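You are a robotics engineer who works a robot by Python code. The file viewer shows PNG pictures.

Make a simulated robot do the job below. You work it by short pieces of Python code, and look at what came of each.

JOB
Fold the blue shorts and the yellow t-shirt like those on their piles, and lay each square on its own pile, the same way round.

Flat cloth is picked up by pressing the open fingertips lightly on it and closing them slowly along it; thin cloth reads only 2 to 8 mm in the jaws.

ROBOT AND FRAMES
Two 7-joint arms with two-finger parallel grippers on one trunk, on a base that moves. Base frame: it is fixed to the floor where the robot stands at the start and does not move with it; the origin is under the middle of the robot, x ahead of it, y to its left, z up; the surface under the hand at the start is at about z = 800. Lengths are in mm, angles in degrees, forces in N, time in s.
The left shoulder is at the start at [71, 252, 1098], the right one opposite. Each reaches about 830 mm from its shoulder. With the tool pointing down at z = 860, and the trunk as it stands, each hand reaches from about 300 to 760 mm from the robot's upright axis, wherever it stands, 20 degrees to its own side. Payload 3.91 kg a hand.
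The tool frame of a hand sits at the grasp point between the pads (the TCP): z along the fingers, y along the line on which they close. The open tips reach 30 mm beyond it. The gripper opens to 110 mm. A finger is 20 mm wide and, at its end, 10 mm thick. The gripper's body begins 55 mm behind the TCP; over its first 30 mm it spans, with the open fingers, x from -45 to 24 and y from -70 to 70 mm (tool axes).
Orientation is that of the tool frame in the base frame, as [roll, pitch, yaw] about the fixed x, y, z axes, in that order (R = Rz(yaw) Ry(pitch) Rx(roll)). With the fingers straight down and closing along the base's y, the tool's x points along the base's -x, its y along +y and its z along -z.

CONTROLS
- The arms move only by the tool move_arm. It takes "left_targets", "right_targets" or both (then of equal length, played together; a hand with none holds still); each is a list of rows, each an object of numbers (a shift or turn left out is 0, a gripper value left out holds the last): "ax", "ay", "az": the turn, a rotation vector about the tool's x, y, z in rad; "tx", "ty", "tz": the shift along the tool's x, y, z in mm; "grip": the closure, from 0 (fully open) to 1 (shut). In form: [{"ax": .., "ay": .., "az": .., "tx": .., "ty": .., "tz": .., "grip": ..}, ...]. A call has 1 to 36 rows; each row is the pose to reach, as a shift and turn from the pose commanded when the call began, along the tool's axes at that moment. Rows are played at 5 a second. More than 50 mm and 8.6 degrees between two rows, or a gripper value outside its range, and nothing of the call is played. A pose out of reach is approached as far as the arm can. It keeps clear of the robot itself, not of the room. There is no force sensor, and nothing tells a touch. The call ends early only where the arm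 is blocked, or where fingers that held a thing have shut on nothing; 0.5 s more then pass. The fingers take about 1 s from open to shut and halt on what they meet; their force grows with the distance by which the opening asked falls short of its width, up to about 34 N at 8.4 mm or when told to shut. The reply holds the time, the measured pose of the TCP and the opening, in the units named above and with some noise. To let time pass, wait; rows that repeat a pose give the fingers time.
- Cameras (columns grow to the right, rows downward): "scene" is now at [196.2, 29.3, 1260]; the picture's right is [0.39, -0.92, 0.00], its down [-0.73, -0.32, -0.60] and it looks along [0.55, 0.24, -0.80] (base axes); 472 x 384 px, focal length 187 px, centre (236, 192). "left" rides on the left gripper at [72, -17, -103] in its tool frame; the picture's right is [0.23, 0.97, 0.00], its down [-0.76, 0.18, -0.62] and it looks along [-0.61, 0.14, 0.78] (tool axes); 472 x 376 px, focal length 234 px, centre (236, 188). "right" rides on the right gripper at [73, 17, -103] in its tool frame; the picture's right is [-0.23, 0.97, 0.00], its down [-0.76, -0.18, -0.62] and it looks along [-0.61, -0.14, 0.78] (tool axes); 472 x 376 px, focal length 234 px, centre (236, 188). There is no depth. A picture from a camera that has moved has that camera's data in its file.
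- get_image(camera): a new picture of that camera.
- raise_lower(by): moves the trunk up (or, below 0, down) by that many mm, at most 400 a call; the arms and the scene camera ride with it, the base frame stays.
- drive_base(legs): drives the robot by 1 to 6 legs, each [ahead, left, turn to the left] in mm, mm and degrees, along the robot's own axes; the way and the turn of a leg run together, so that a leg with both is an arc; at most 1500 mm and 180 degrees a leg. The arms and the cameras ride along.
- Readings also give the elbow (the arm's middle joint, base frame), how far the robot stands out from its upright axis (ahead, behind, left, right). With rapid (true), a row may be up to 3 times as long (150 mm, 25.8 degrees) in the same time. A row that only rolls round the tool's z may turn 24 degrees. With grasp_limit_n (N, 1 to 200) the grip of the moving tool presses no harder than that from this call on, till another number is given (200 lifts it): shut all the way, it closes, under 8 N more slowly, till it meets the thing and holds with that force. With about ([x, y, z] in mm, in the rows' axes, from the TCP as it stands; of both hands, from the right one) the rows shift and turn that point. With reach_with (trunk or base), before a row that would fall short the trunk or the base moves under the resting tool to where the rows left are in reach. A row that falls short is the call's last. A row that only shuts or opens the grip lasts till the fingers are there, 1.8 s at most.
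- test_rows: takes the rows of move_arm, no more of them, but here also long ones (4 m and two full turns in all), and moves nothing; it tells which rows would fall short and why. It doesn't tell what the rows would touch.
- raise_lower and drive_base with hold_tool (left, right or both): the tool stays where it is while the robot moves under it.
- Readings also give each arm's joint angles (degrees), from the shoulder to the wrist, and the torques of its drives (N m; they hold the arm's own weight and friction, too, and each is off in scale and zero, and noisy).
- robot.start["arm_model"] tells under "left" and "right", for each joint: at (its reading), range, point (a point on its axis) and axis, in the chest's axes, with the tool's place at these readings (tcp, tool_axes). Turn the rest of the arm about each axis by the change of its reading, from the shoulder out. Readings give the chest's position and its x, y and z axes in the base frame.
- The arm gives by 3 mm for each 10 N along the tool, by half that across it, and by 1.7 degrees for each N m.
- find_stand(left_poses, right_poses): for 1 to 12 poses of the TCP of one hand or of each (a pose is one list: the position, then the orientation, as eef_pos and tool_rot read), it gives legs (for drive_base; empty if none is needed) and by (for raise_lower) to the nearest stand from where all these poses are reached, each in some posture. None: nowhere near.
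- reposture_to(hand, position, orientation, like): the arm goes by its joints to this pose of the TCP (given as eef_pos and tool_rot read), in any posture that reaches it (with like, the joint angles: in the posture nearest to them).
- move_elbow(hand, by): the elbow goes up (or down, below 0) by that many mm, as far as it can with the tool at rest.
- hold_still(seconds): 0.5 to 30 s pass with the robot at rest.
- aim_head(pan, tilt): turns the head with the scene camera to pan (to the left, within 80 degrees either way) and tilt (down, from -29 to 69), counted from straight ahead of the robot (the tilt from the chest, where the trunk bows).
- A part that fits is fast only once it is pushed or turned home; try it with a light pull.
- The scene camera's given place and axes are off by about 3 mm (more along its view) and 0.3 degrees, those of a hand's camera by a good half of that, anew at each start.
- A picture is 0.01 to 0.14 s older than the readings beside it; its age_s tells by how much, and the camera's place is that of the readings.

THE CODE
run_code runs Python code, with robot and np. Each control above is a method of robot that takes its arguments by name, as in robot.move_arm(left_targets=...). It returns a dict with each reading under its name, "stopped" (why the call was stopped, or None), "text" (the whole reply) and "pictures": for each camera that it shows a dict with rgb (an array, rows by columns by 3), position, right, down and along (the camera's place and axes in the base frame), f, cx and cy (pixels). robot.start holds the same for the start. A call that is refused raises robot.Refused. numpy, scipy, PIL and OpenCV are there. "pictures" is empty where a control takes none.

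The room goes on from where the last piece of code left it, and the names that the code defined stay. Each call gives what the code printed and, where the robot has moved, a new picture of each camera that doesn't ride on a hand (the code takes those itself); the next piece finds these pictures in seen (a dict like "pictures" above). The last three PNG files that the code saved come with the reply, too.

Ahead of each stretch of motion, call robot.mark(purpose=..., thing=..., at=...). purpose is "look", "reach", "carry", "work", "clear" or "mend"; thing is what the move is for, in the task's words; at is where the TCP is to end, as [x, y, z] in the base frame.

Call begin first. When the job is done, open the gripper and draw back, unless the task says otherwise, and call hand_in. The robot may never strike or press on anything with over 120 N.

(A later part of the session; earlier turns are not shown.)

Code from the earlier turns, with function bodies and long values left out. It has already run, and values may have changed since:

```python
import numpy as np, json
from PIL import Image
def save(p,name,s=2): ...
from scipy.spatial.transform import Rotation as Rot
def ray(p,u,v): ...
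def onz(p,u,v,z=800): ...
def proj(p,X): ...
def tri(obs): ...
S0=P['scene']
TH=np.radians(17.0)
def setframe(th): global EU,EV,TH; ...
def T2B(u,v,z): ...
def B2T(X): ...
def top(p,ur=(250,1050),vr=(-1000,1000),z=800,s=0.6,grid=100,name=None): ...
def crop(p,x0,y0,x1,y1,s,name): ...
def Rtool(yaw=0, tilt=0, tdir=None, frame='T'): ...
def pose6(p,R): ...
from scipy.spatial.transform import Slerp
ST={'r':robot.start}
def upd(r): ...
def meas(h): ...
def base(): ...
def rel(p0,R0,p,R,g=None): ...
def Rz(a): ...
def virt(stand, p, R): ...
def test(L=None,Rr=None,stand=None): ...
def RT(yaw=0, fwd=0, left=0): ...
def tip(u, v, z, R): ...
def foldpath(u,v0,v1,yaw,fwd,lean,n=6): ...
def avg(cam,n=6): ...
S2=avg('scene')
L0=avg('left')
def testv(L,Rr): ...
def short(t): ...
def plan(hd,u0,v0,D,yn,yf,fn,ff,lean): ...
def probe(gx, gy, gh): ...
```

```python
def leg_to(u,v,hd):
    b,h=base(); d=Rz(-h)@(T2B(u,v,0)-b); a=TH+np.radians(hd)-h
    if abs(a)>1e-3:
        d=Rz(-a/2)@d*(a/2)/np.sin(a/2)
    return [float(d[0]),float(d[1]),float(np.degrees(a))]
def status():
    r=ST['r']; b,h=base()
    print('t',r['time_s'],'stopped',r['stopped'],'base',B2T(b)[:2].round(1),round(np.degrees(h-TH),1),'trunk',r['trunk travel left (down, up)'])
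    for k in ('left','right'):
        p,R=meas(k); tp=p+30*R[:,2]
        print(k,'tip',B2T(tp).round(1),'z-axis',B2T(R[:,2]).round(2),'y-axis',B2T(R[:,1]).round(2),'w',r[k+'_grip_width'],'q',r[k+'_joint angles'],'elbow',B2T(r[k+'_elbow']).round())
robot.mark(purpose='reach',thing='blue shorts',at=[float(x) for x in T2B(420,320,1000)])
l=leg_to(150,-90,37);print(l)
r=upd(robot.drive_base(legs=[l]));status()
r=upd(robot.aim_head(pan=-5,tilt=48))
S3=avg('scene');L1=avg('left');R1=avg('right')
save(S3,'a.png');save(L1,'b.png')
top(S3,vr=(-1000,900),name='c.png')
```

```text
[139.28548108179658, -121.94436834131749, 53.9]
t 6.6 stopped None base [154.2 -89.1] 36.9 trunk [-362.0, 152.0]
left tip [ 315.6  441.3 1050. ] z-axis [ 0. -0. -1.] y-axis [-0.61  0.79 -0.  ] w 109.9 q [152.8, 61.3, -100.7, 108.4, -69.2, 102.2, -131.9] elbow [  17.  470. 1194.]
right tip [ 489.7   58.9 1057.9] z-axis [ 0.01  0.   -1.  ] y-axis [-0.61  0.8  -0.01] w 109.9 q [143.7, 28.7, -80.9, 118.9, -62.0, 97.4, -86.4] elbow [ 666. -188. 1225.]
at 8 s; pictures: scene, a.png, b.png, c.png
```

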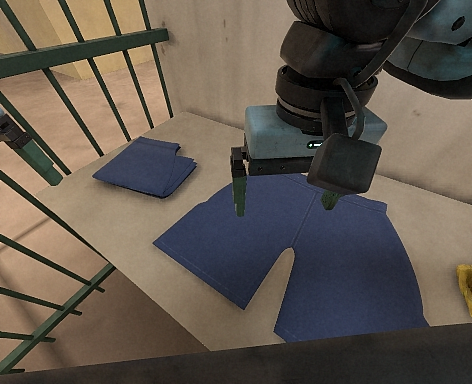

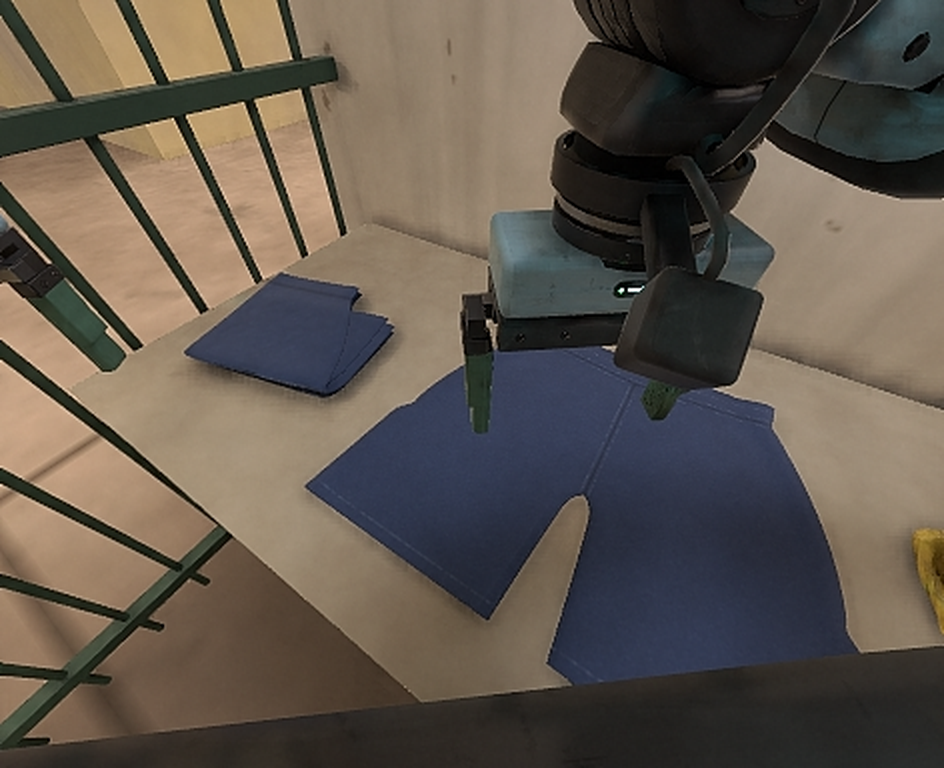

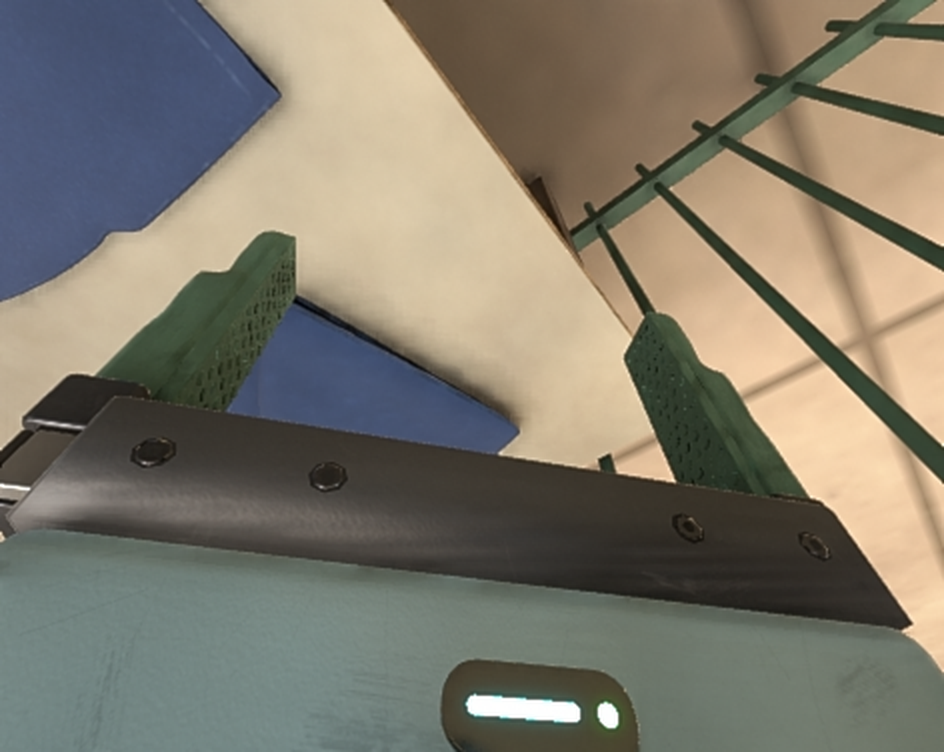

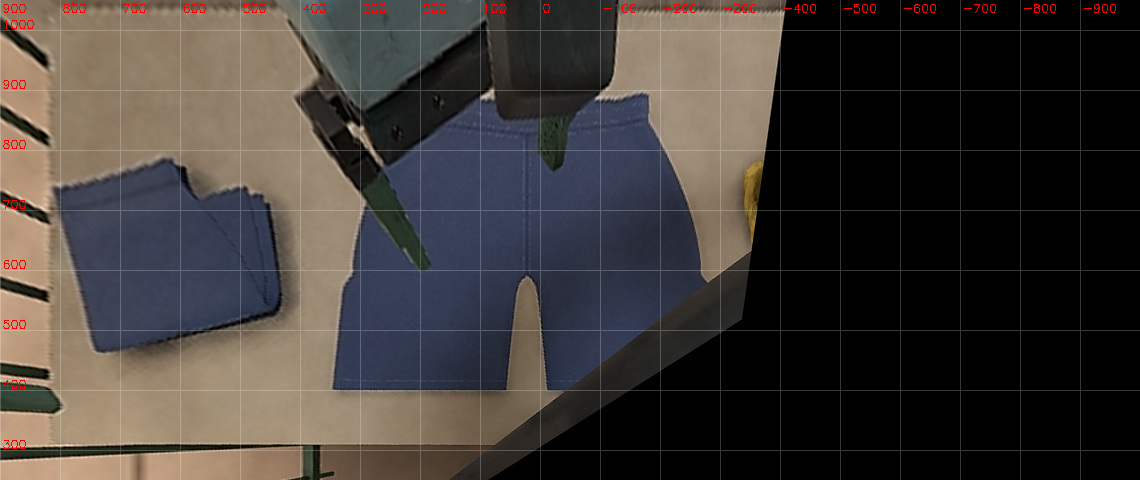

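```python
crop(S3,85,125,205,205,9,'a.png')
crop(L1,105,135,275,235,7,'b.png')
ims=[top(p,ur=(360,640),vr=(180,400),z=803,s=1.6,grid=20) for p in (S0,S3,L1,L0)]
Image.fromarray(np.hstack(ims)).save('c.png')
```

```text
at 8 s; pictures: a.png, b.png, c.png
```

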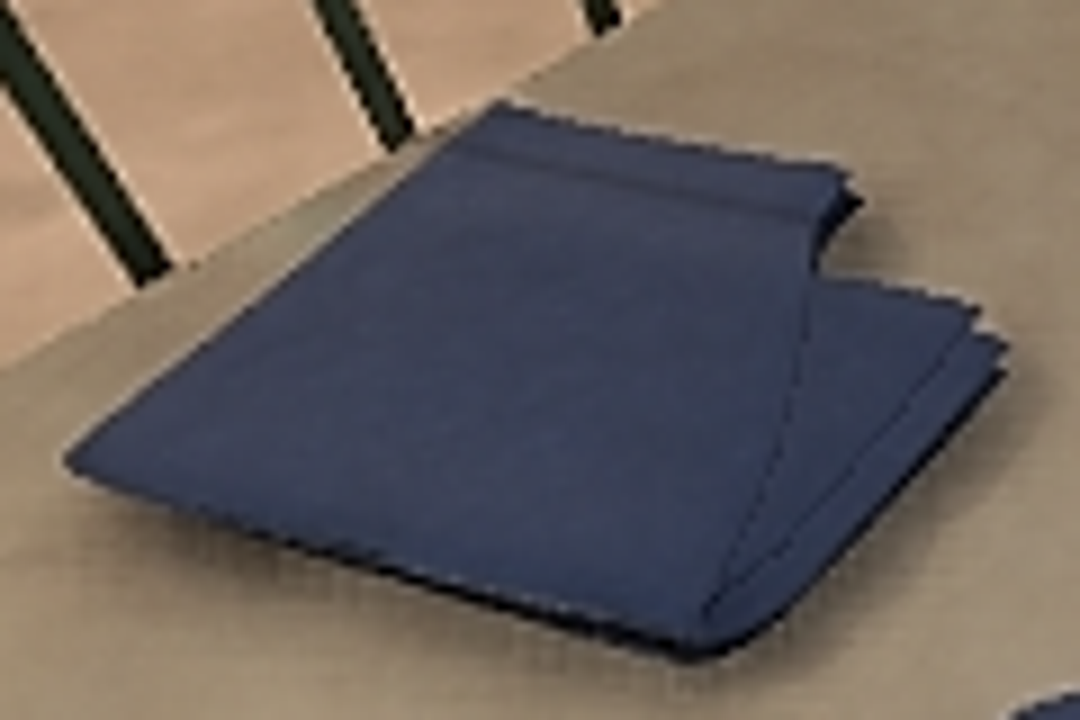

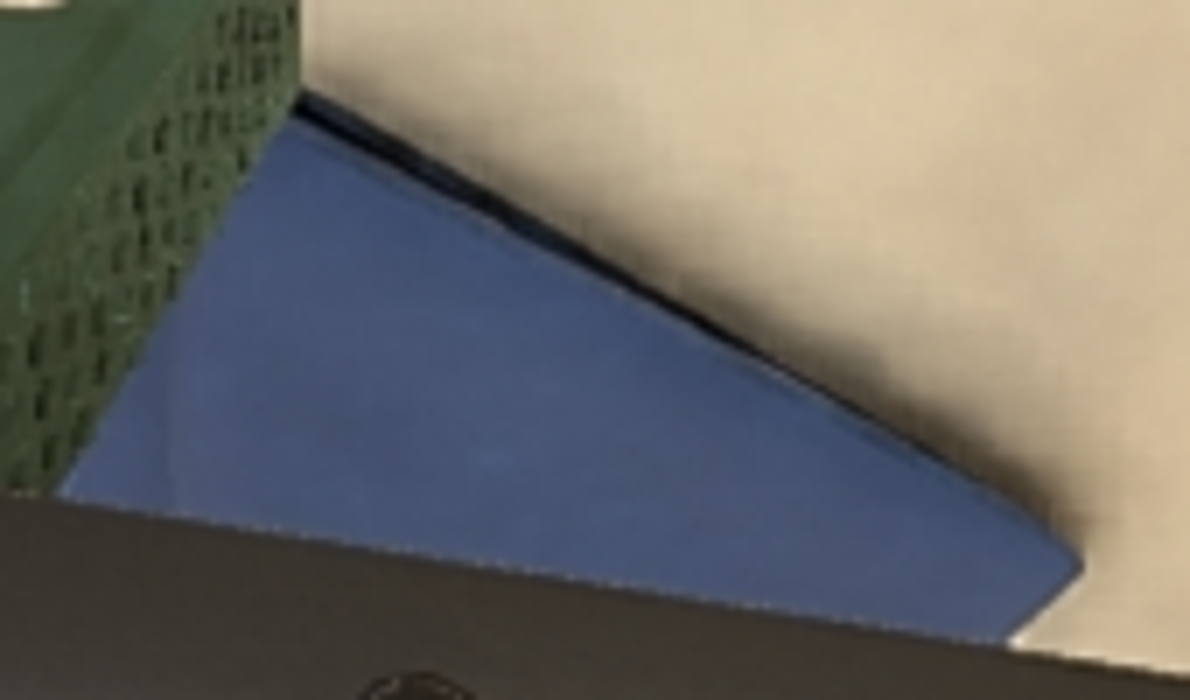

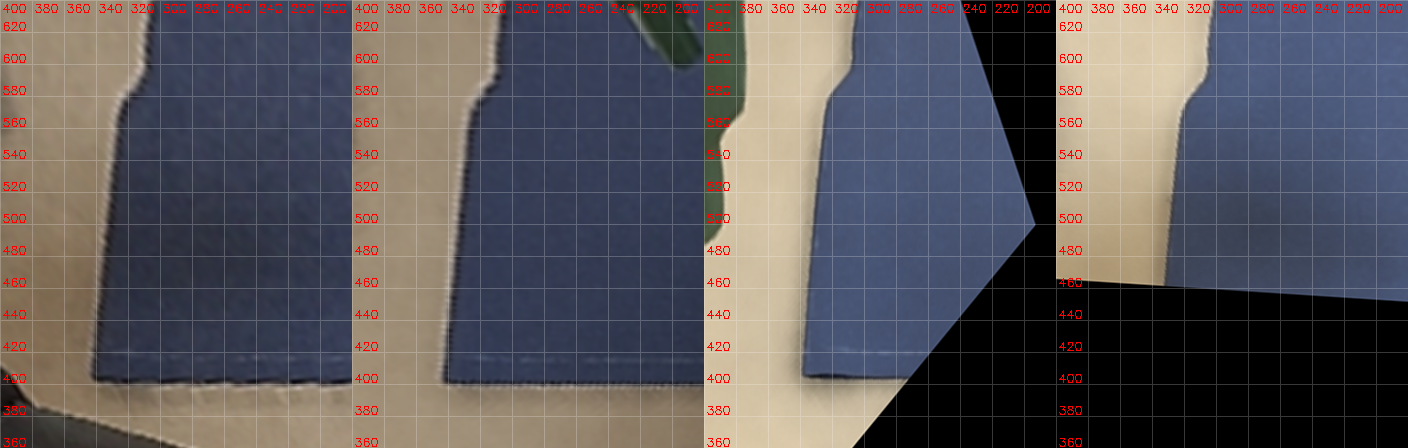

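```python
def T(obs):
    X,e=tri(obs); return B2T(X).round(1),e
print('near-left',T([(S3,92.2,176.1),(L1,259.7,216),(S2,156,168)]))
print('waist corner',T([(S3,179.2,143.9),(L0,448,186),(S0,95.6,129.4)]))
print('hem corner top',T([(S3,193.7,159.4),(L0,395,171),(S0,118.8,139.4)]))
print('hem corner 2',T([(S3,197,163),(L0,383,167.5),(S0,123.8,141.6)]))
print('far-left',T([(S3,140.3,136),(S0,42.5,133.6),(S2,193.5,141.3)]))
print('shorts hem L',T([(S3,152.7,243.3),(L1,140.5,48.5),(S0,110,220)]))
ims=[top(p,ur=(400,850),vr=(380,850),z=822,s=1.4,grid=50) for p in (S3,L1)]
Image.fromarray(np.hstack(ims)).save('b.png')
crop(L0,370,20,472,200,6,'a.png')
```

```text
near-left (array([455.2, 689.7, 831.9]), [array([0.1, 0.1]), array([ 0.3, -0.3]), array([ 0.1, -0.2])])
waist corner (array([743.5, 559.8, 842. ]), [array([0.4, 0.4]), array([ 1.6, -0.1]), array([ 0. , -0.2])])
hem corner top (array([712.2, 459.9, 828.5]), [array([0.5, 0.2]), array([ 1.1, -0.5]), array([-0. , -0.2])])
hem corner 2 (array([703.3, 436.5, 827.6]), [array([0.5, 0.2]), array([ 1.3, -0.7]), array([ 0.1, -0.2])])
far-left (array([706.5, 753.5, 834.3]), [array([0.2, 0.2]), array([-0.3, -0.1]), array([-0.1, -0.1])])
shorts hem L (array([402. , 338.7, 807.9]), [array([ 0.5, -0.6]), array([ 0.9, -1.4]), array([-0.1, -0.2])])
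at 8 s; pictures: b.png, a.png
```

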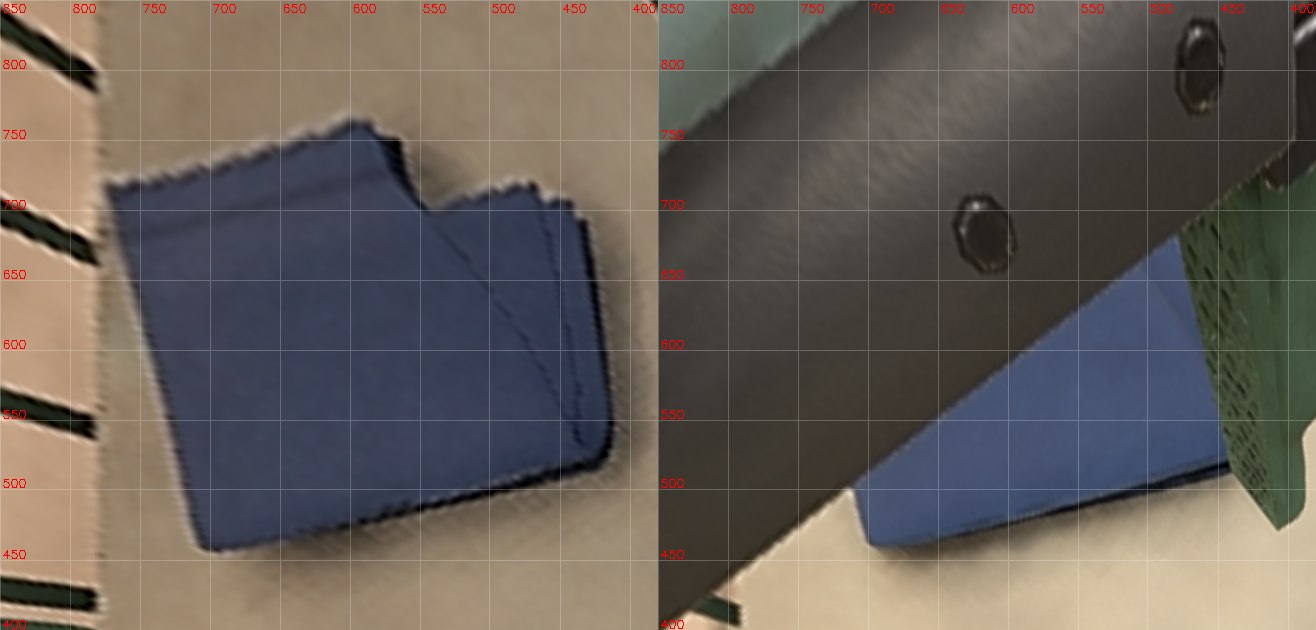

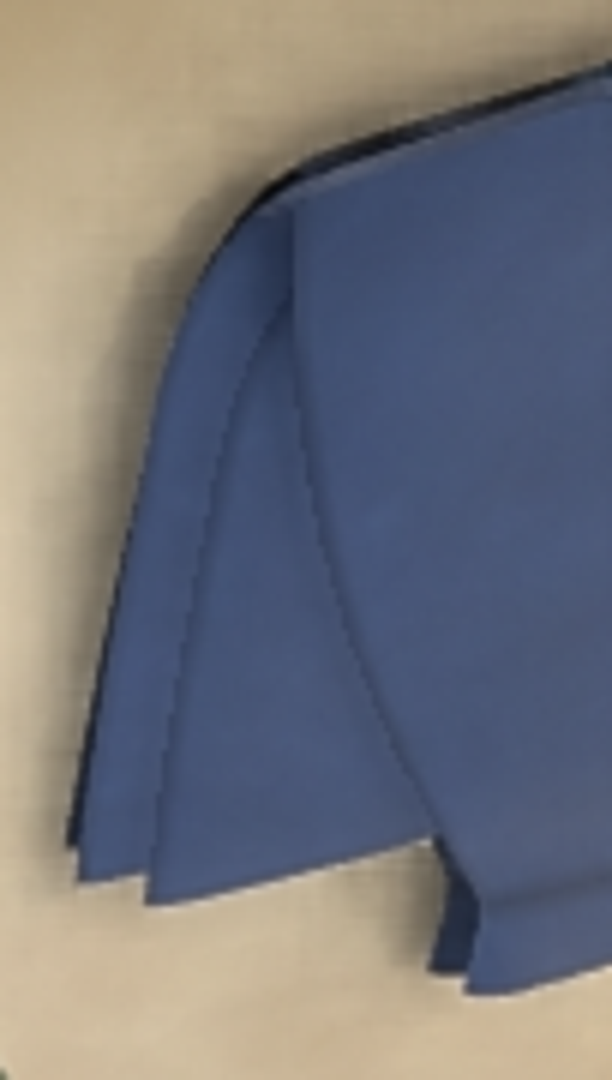

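```python
from scipy.interpolate import PchipInterpolator
CMD={}
def sync(*hs):
    for h in hs or ('left','right'): CMD[h]=meas(h)
sync()
GR={'left':0.,'right':0.}
def g_of(w): return 1-w/110.
def build(h,W,ts):
    # W: list of (p,R[,width]); ts: row index at which each is reached
    p0,R0=CMD[h]
    Ps=[p0]+[w[0] for w in W]; Rs=[R0]+[w[1] for w in W]
    gs=[GR[h]]
    for w in W: gs.append(g_of(w[2]) if len(w)>2 and w[2] is not None else gs[-1])
    t=np.array([0]+list(ts),float); k=np.arange(1,int(t[-1])+1)
    if len(t)>2: Pk=PchipInterpolator(t,np.array([B2T(p) for p in Ps]))(k); Pk=[T2B(*p) for p in Pk]
    else:
        s=k/t[-1]; s=.5*s+.5*(3*s*s-2*s**3); Pk=[Ps[0]+(Ps[1]-Ps[0])*x for x in s]
    Rk=Slerp(t,Rot.from_matrix(Rs))(k).as_matrix(); gk=np.interp(k,t,gs)
    return [(Pk[i],Rk[i],gk[i]) for i in range(len(k))]
def steps(h,rows):
    p,R=CMD[h];mp=ma=0
    for q,Q,g in rows:
        mp=max(mp,np.linalg.norm(q-p));ma=max(ma,np.degrees(Rot.from_matrix(R.T@Q).magnitude()));p,R=q,Q
    return mp,ma
def go(L=None,Rr=None,ts=None,dry=False,check=True,quiet=False,**kw):
    hs={h:W for h,W in (('left',L),('right',Rr)) if W is not None}
    ts=np.array(ts,float)
    for it in range(30):
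        tt=np.round(ts).astype(int)
        rows={h:build(h,W,tt) for h,W in hs.items()}
        m=[steps(h,rows[h]) for h in hs]
        lim=3 if kw.get('rapid') else 1
        if max(x[0] for x in m)<49*lim and max(x[1] for x in m)<8.4*lim: break
        ts=ts*1.07
    n=tt[-1]
    def mk(i0,i1):
        d={}
        for h in hs:
            p0,R0=CMD[h]
            d[h+'_targets']=[rel(p0,R0,q,Q,g) for q,Q,g in rows[h][i0:i1]]
            if all(abs(g-GR[h])<1e-6 for q,Q,g in rows[h][i0:i1]):
                for x in d[h+'_targets']: x.pop('grip')
        return d
    if check or dry:
        d=mk(0,n)
        if n>36:
            idx=np.unique(np.linspace(0,n-1,36).round().astype(int)); d={k:[v[i] for i in idx] for k,v in d.items()}
        t=robot.test_rows(**d)['text']
        if dry or 'every row is in reach' not in t:
            print('rows',n,'TEST:',t)
            if not dry: raise RuntimeError('not played')
            return
    for i0 in range(0,n,36):
        i1=min(n,i0+36)
        r=upd(robot.move_arm(**mk(i0,i1),**kw))
        for h in hs:
            CMD[h]=rows[h][i1-1][:2]; GR[h]=rows[h][i1-1][2]
        if r['stopped'] or 'short' in r['text']:
            print('!!',r['text']); sync(*hs); break
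    if not quiet: print('rows',n); status()
    return r
def W_(u,v,z,R,w=None): return tip(u,v,z,R)+(w,)
def mark(purpose,thing,u,v,z): robot.mark(purpose=purpose,thing=thing,at=[float(x) for x in T2B(u,v,z)])
RN=RT(0,0);RF=RT(0,25)
Lw=[W_(418,312,900,RN,50),W_(418,312,825,RN,50)]
Rw=[W_(870,190,920,RF,50),W_(880,190,830,RF,50)]
go(Lw,Rw,[10,14],dry=True)
top(S0,ur=(760,940),vr=(100,300),z=803,s=3,grid=20,name='a.png');
top(S2,ur=(760,940),vr=(100,300),z=803,s=3,grid=20,name='b.png');
```

```text
rows 20 TEST: every row is in reach
at 8 s; pictures: scene, a.png, b.png
```

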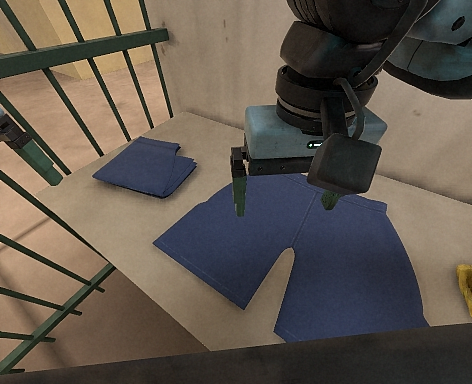

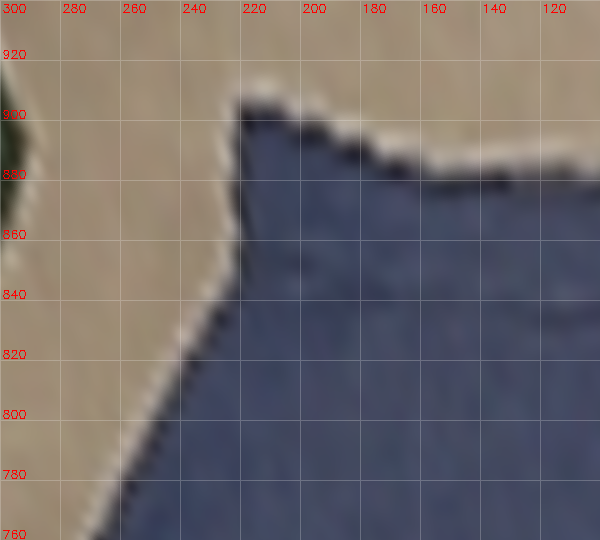

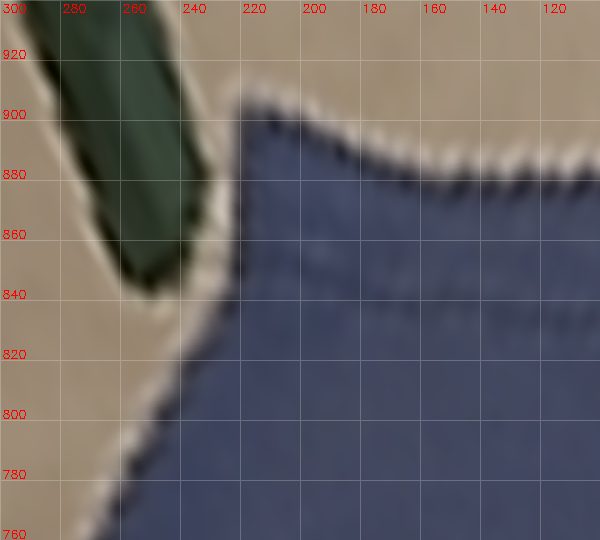

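```python
mark('reach','blue shorts',424,310,850)
Lw=[W_(420,315,900,RN,48),W_(424,310,820,RN,48)]
Rw=[W_(850,185,910,RF,48),W_(872,192,826,RF,48)]
go(Lw,Rw,[10,14])
def shots(cams=('left','right'),s=2,name='h.png',n=2):
    ps=[avg(c,n) for c in cams]
    H=max(p['rgb'].shape[0] for p in ps)
    im=np.hstack([np.pad(p['rgb'],((0,H-p['rgb'].shape[0]),(0,0),(0,0))) for p in ps])
    im=Image.fromarray(im); im.resize((int(im.width*s),int(im.height*s)),Image.LANCZOS).save(name)
    return ps
L2,R2=shots(s=1.6)
a=top(L2,ur=(360,500),vr=(240,400),z=803,s=3,grid=20);b=top(R2,ur=(790,930),vr=(120,280),z=803,s=3,grid=20)
Image.fromarray(np.hstack([a,b])).save('b.png')
```

```text
rows 18
t 12.5 stopped None base [154.4 -89.1] 37.0 trunk [-362.0, 152.0]
left tip [423.8 310.1 819.6] z-axis [-0.  0. -1.] y-axis [-0.  1.  0.] w 48.1 q [126.5, 37.8, -108.3, 113.2, -90.8, 75.1, -142.5] elbow [ 170.  465. 1120.]
right tip [871.8 191.7 825.9] z-axis [ 0.42 -0.   -0.91] y-axis [-0.  1. -0.] w 48.1 q [117.6, 12.8, -101.9, 47.3, -108.1, 72.7, -102.6] elbow [ 654.  -85. 1078.]
at 13 s; pictures: scene, h.png, b.png
```

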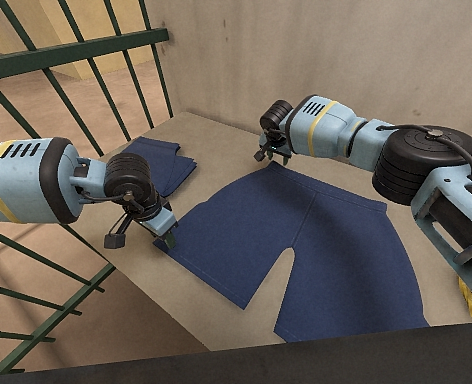

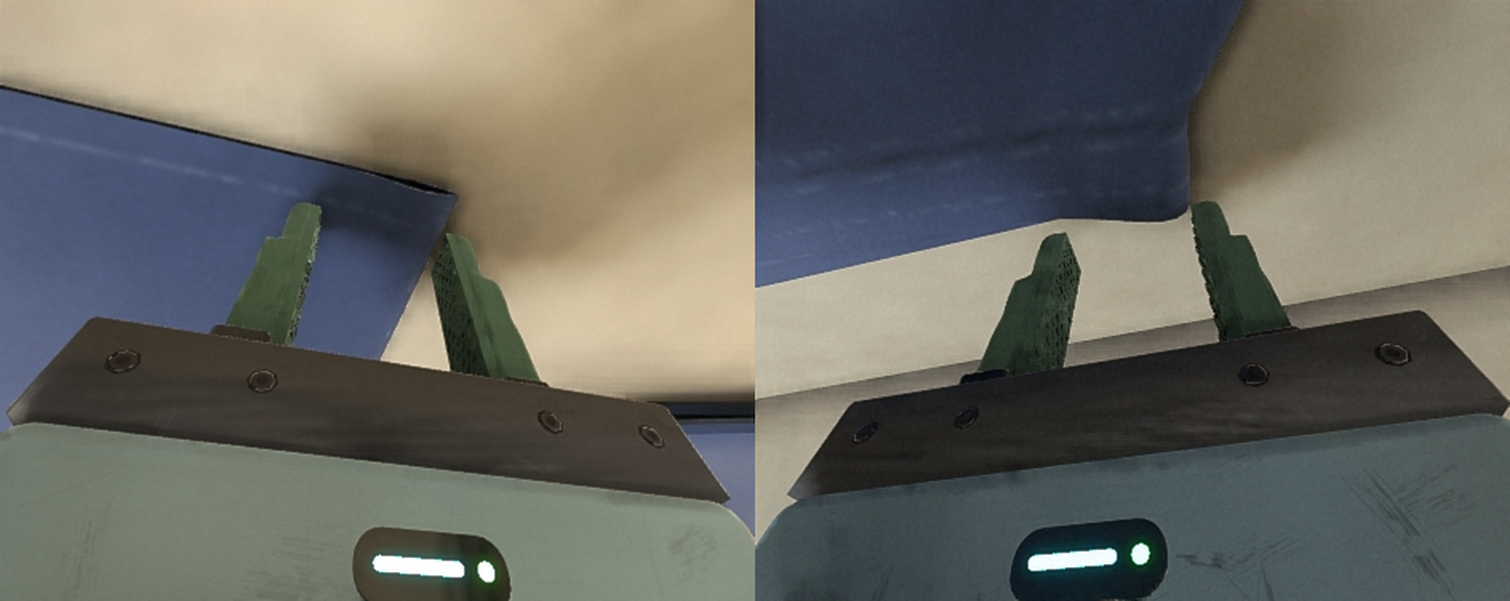

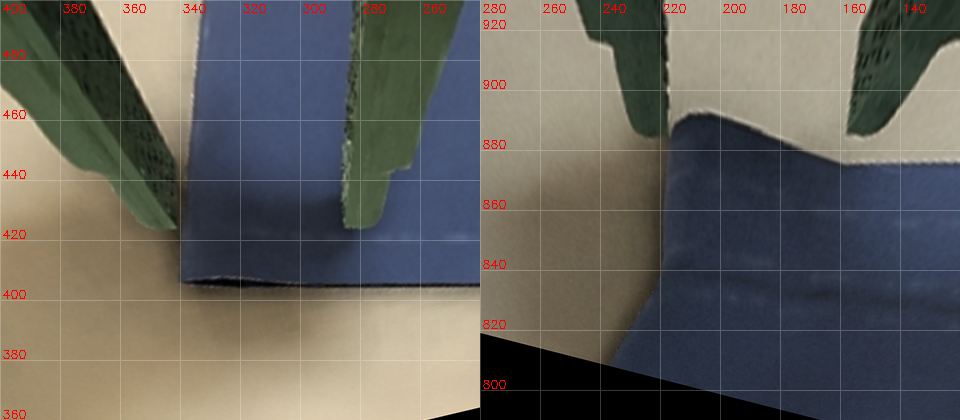

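```python
AM=robot.start['arm_model']
def fk(h,q):
    m=AM[h]; Rc=np.eye(3); t=np.zeros(3); ax=[];pt=[]
    for i in range(7):
        a=np.array(m['axis'][i]);p=np.array(m['point'][i])
        ax.append(Rc@a);pt.append(Rc@p+t)
        Ri=Rot.from_rotvec(a/np.linalg.norm(a)*np.radians(q[i]-m['at'][i])).as_matrix()
        t=t+Rc@(p-Ri@p);Rc=Rc@Ri
    return Rc@np.array(m['tcp'])+t,Rc@np.array(m['tool_axes']).T,np.array(ax),np.array(pt)
def jac(h,r=None):
    r=r or ST['r'];C=np.array(r['chest axes']).T
    p,R,ax,pt=fk(h,r[h+'_joint angles']);p=p+30*R[:,2]
    return np.array([C@np.cross(ax[i],p-pt[i]) for i in range(7)])/1000
def force(h,r0,r1):
    dt=np.array(r1[h+'_joint torques'])-np.array(r0[h+'_joint torques'])
    return B2T(-np.linalg.lstsq(jac(h,r1),dt,rcond=None)[0])
def ctip(h): return B2T(CMD[h][0]+30*CMD[h][1][:,2])
def mtip(h): p,R=meas(h); return B2T(p+30*R[:,2])
mark('reach','blue shorts',424,309,830)
r0=go([W_(424,309,808,RN)],[W_(870,189,811,RF)],[3],quiet=True)
for z in (803,800):
    r=go([W_(424,309,z,RN)],[W_(870,189,z+3,RF)],[1],quiet=True)
    print(z,[(h,(mtip(h)-ctip(h)).round(1),force(h,r0,r).round(1)) for h in ('left','right')])
shots(s=1.6);
```

```text
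803 [('left', array([-0.2,  0.1,  1.7]), array([0.2, 0.9, 3.7])), ('right', array([-0.2,  0.2,  1.7]), array([ 0.3, -1.1,  4.7]))]
800 [('left', array([-0.1, -0.1,  4.5]), array([-0.7,  2.4,  8.8])), ('right', array([-0.3,  0.2,  4.4]), array([ 0.8, -1.6,  9.2]))]
at 15 s; pictures: scene, h.png
```

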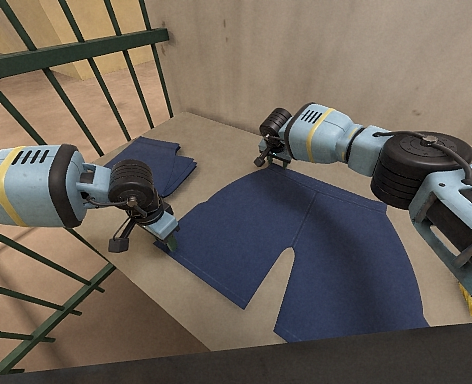

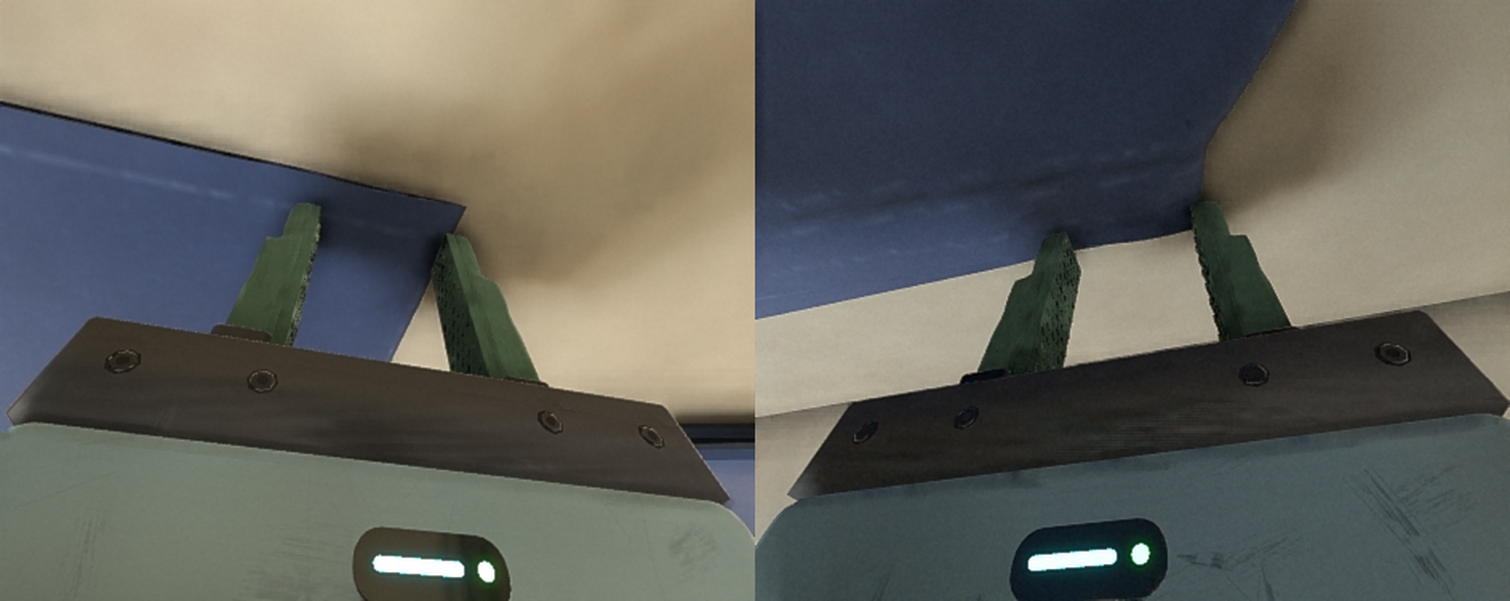

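```python
def close(hs=('left','right'),dz=1.5,step=7,w0=None):
    d={}
    ws={h:ST['r'][h+'_grip_width'] for h in hs}
    n=int(np.ceil((max(ws.values())-14)/step))
    for h in hs:
        p0,R0=CMD[h]
        seq=list(np.linspace(ws[h],14,n+1)[1:])+[0,0]
        d[h+'_targets']=[rel(p0,R0,p0+np.array([0,0,dz*min(1,(i+1)/n)]),R0,g_of(w)) for i,w in enumerate(seq)]
        CMD[h]=(p0+np.array([0,0,dz]),R0);GR[h]=1.
    r=upd(robot.move_arm(**d)); status(); return r
close()
shots(s=1.6);
```

```text
t 22.1 stopped None base [154.4 -89.1] 37.0 trunk [-362.0, 152.0]
left tip [424.1 308.  804.8] z-axis [ 0.01 -0.   -1.  ] y-axis [ 0.  1. -0.] w 6.9 q [125.6, 37.5, -109.8, 113.1, -92.4, 72.8, -142.1] elbow [ 173.  466. 1114.]
right tip [869.4 189.1 807.8] z-axis [ 0.43 -0.   -0.9 ] y-axis [ 0.  1. -0.] w 6.4 q [116.2, 13.1, -102.4, 47.9, -109.1, 71.3, -101.3] elbow [ 655.  -86. 1068.]
at 22 s; pictures: scene, h.png
```

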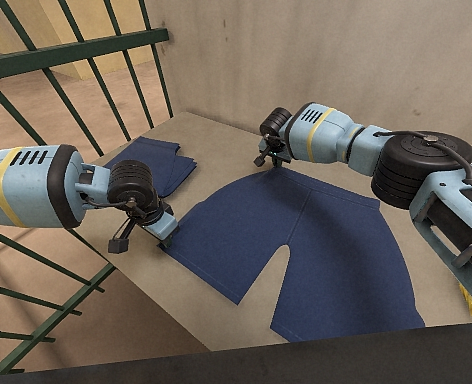

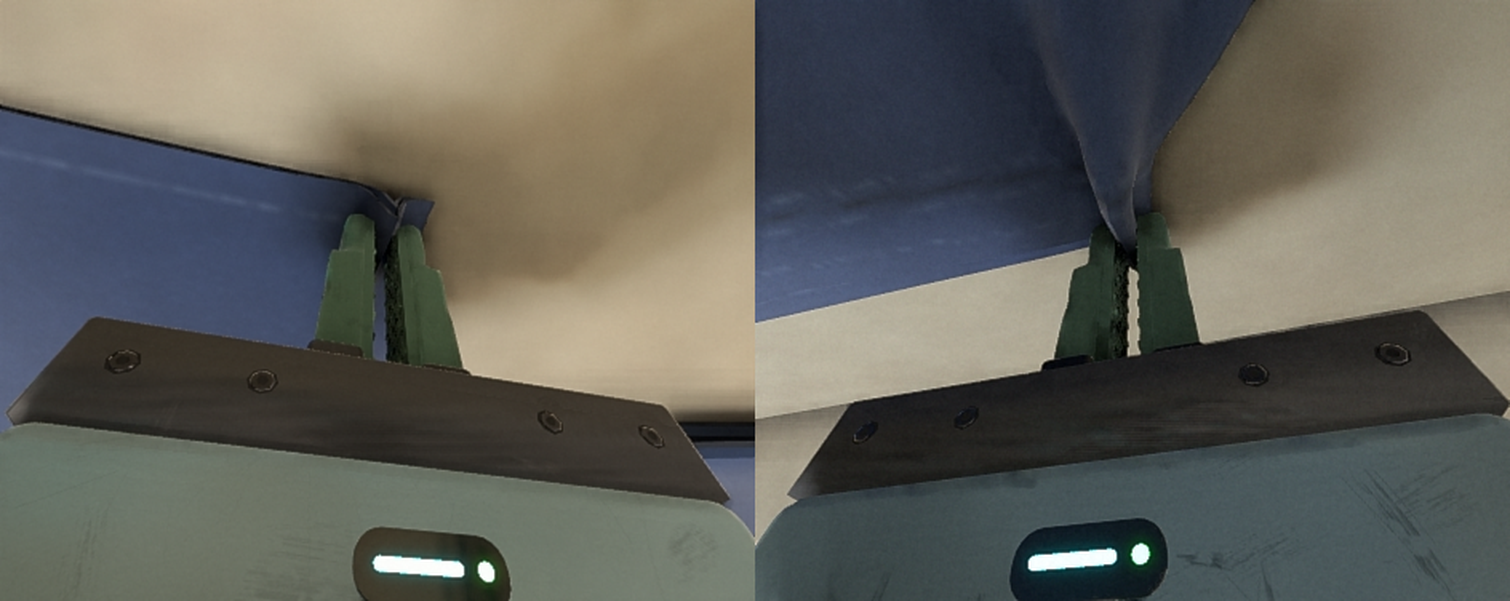

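```python
S4=avg('scene',4)
top(S4,ur=(340,960),vr=(-350,420),z=804,s=1.4,grid=50,name='a.png')
C=42
A=(154,-89,37);B=(154,-259,37);Cc=(154,-425,37)
L=[tip(428,C+170,995,RT(0,0,5))+(A,),tip(428,C,995,RT(0,0,5))+(B,),tip(428,C-166,995,RT(0,0,5))+(Cc,),tip(424,C-250,880,RT(0,0,30))+(Cc,),tip(424,C-260,820,RT(0,0,40))+(Cc,)]
Rr=[tip(868,C+85,912,RT(0,25,5))+(A,),tip(868,C-85,912,RT(0,25,5))+(B,),tip(868,C-85,912,RT(0,25,5))+(Cc,),tip(870,C-135,850,RT(0,25,30))+(Cc,),tip(870,C-140,820,RT(0,25,40))+(Cc,)]
print(testv(L,Rr))
```

```text
right hand would fall short: row 3 (row 3: the arm is stretched; short by 32.0 mm and 0.0 degrees; another posture of the arm reaches the last pose; with reach_with the robot looks for a place from which the rows are in reach)
at 22 s; pictures: scene, a.png
```

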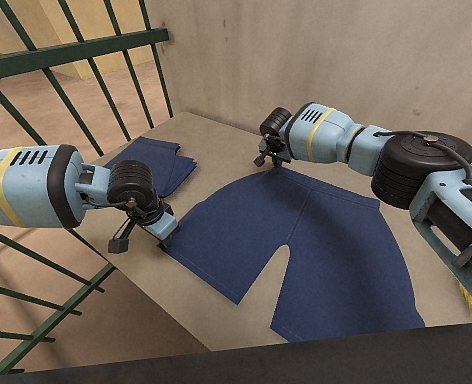

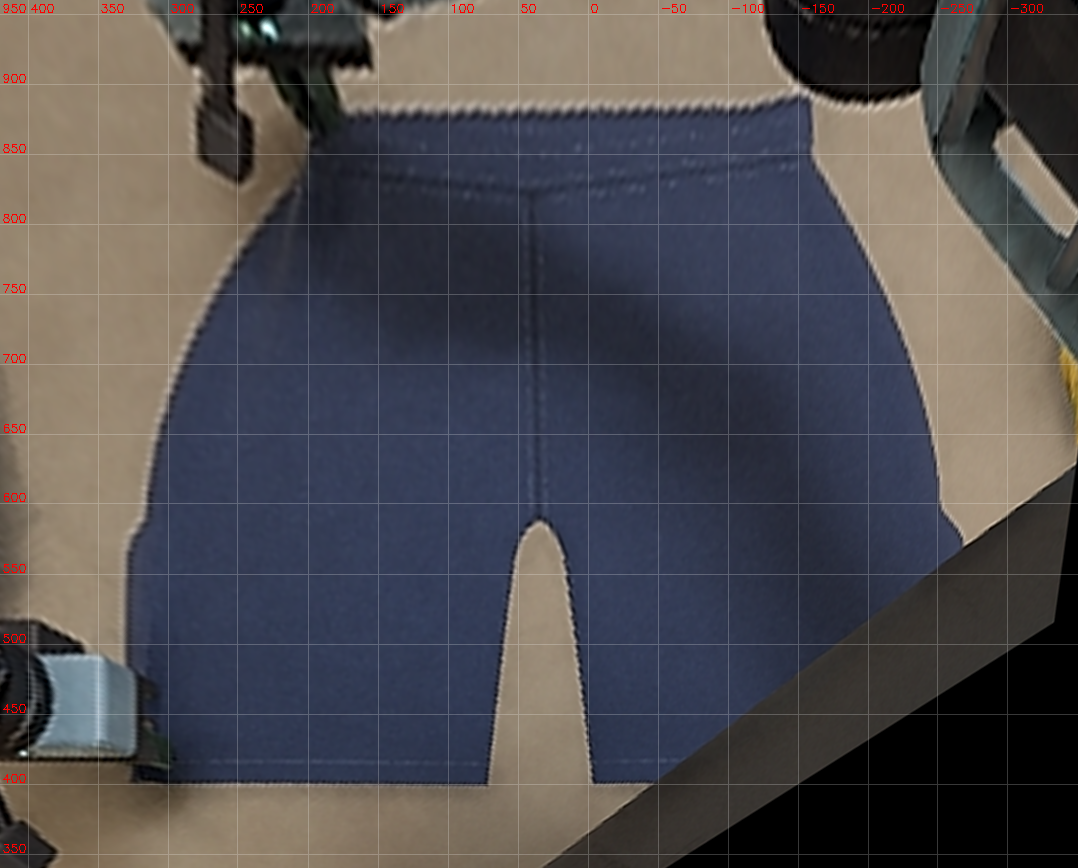

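```python
C=38
L=[tip(428,C+170,995,RT(0,0,10))+(A,),tip(428,C,995,RT(0,0,10))+(B,),tip(428,C-166,995,RT(0,0,10))+(Cc,),tip(424,C-250,880,RT(0,0,30))+(Cc,),tip(424,C-260,820,RT(0,0,40))+(Cc,)]
Rr=[tip(868,C+80,915,RT(0,33,20))+(A,),tip(868,C-90,915,RT(0,33,20))+(B,),tip(868,C-90,915,RT(0,33,20))+(Cc,),tip(870,C-135,850,RT(0,30,30))+(Cc,),tip(870,C-140,820,RT(0,25,40))+(Cc,)]
t=testv(L,Rr);print(t)
assert 'every' in t
mark('work','blue shorts',428,C+170,1025)
go([W_(425,300,850,RT(0,0,0)),W_(427,265,930,RT(0,0,4)),W_(428,C+170,995,RT(0,0,10))],
   [W_(869,184,835,RT(0,26,3)),W_(868,158,882,RT(0,30,11)),W_(868,C+80,915,RT(0,33,20))],[3,7,11])
shots(('scene','left','right'),s=1.1);
```

```text
every row is in reach
rows 11
t 24.8 stopped None base [154.4 -89.2] 37.0 trunk [-362.0, 152.0]
left tip [427.1 208.  994.7] z-axis [ 0.    0.18 -0.98] y-axis [0.   0.98 0.18] w 6.7 q [146.6, 22.1, -96.3, 117.0, -72.0, 91.1, -125.1] elbow [ 228.  403. 1238.]
right tip [867.5 118.2 915.8] z-axis [ 0.54  0.29 -0.79] y-axis [-0.    0.94  0.34] w 5.1 q [126.7, 41.9, -101.4, 91.4, -120.2, 65.2, -78.3] elbow [ 697. -248. 1123.]
at 26 s; pictures: scene, h.png
```

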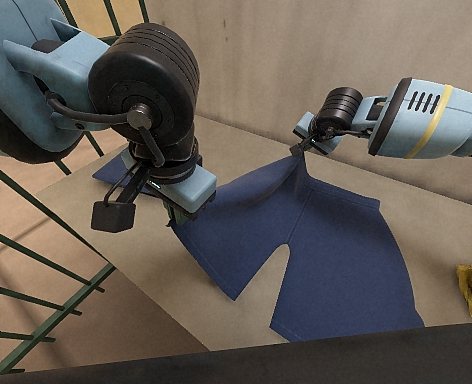

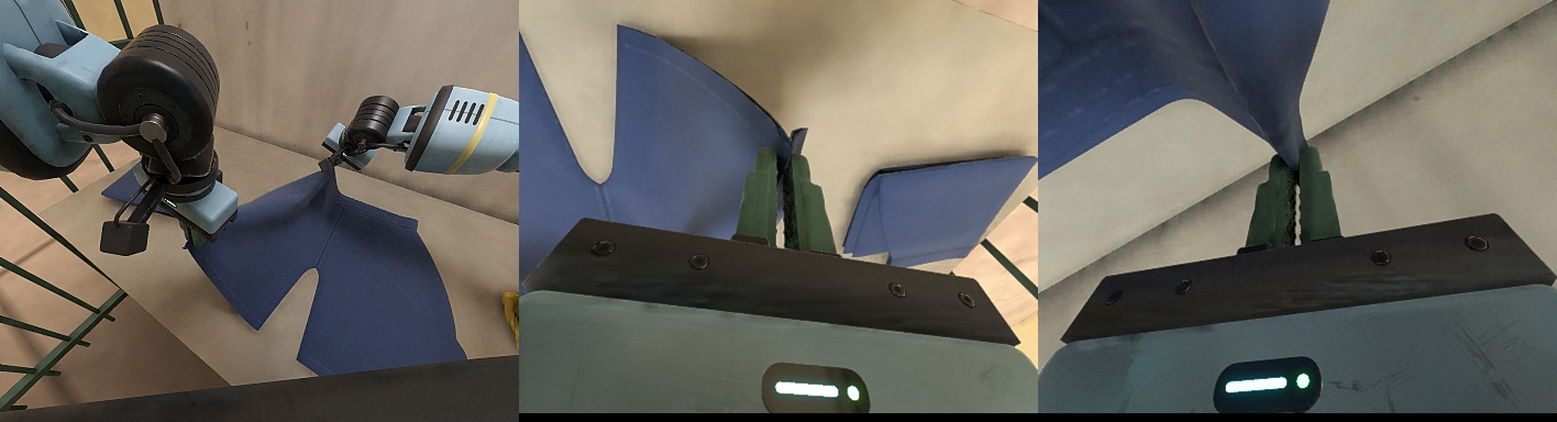

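```python
def drive(u,v,hd,**kw):
    r=upd(robot.drive_base(legs=[leg_to(u,v,hd)],**kw)); sync(); status(); return r
mark('work','blue shorts',428,C,1025)
drive(152,-259,37)
shots(('scene','left','right'),s=1.1);
```

```text
t 27.8 stopped None base [ 155.1 -258.5] 37.3 trunk [-362.0, 152.0]
left tip [426.2  42.9 995. ] z-axis [ 0.    0.18 -0.98] y-axis [0.   0.98 0.18] w 6.7 q [146.5, 22.0, -96.2, 116.9, -71.9, 91.0, -125.1] elbow [ 227.  239. 1238.]
right tip [866.5 -46.4 915.3] z-axis [ 0.54  0.29 -0.79] y-axis [-0.    0.94  0.34] w 5.1 q [126.7, 41.9, -101.4, 91.4, -120.2, 65.2, -78.3] elbow [ 695. -412. 1123.]
at 28 s; pictures: scene, h.png
```

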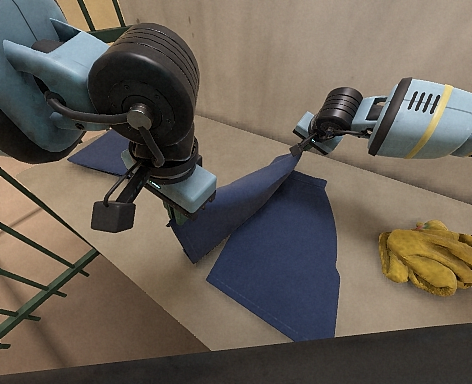

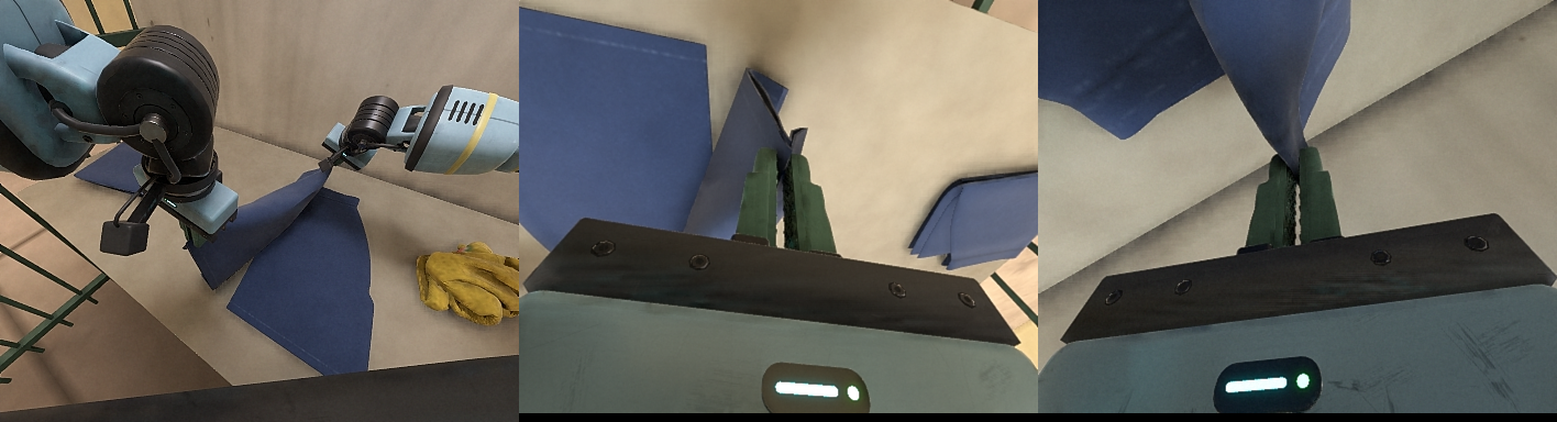

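```python
S5=avg('scene',4)
a=top(S5,ur=(340,960),vr=(-650,200),z=804,s=1.0,grid=50)
mark('work','blue shorts',428,C-166,1025)
drive(152,-420,37,hold_tool='right')
S6=avg('scene',4)
b=top(S6,ur=(340,960),vr=(-650,200),z=804,s=1.0,grid=50)
Image.fromarray(np.hstack([a,b])).save('a.png')
shots(('scene','left','right'),s=1.1);
```

```text
t 32.3 stopped None base [ 145.5 -415.7] 36.9 trunk [-362.0, 152.0]
left tip [ 423.4 -114.9  994.6] z-axis [ 0.    0.18 -0.98] y-axis [0.01 0.98 0.18] w 6.7 q [146.5, 22.0, -96.2, 116.9, -72.0, 91.0, -125.1] elbow [ 225.   82. 1238.]
right tip [864.3 -41.6 914.9] z-axis [ 0.55  0.28 -0.79] y-axis [0.   0.94 0.34] w 5.1 q [122.2, 9.9, -97.7, 49.0, -114.7, 62.3, -89.4] elbow [ 640. -394. 1107.]
at 33 s; pictures: scene, a.png, h.png
```

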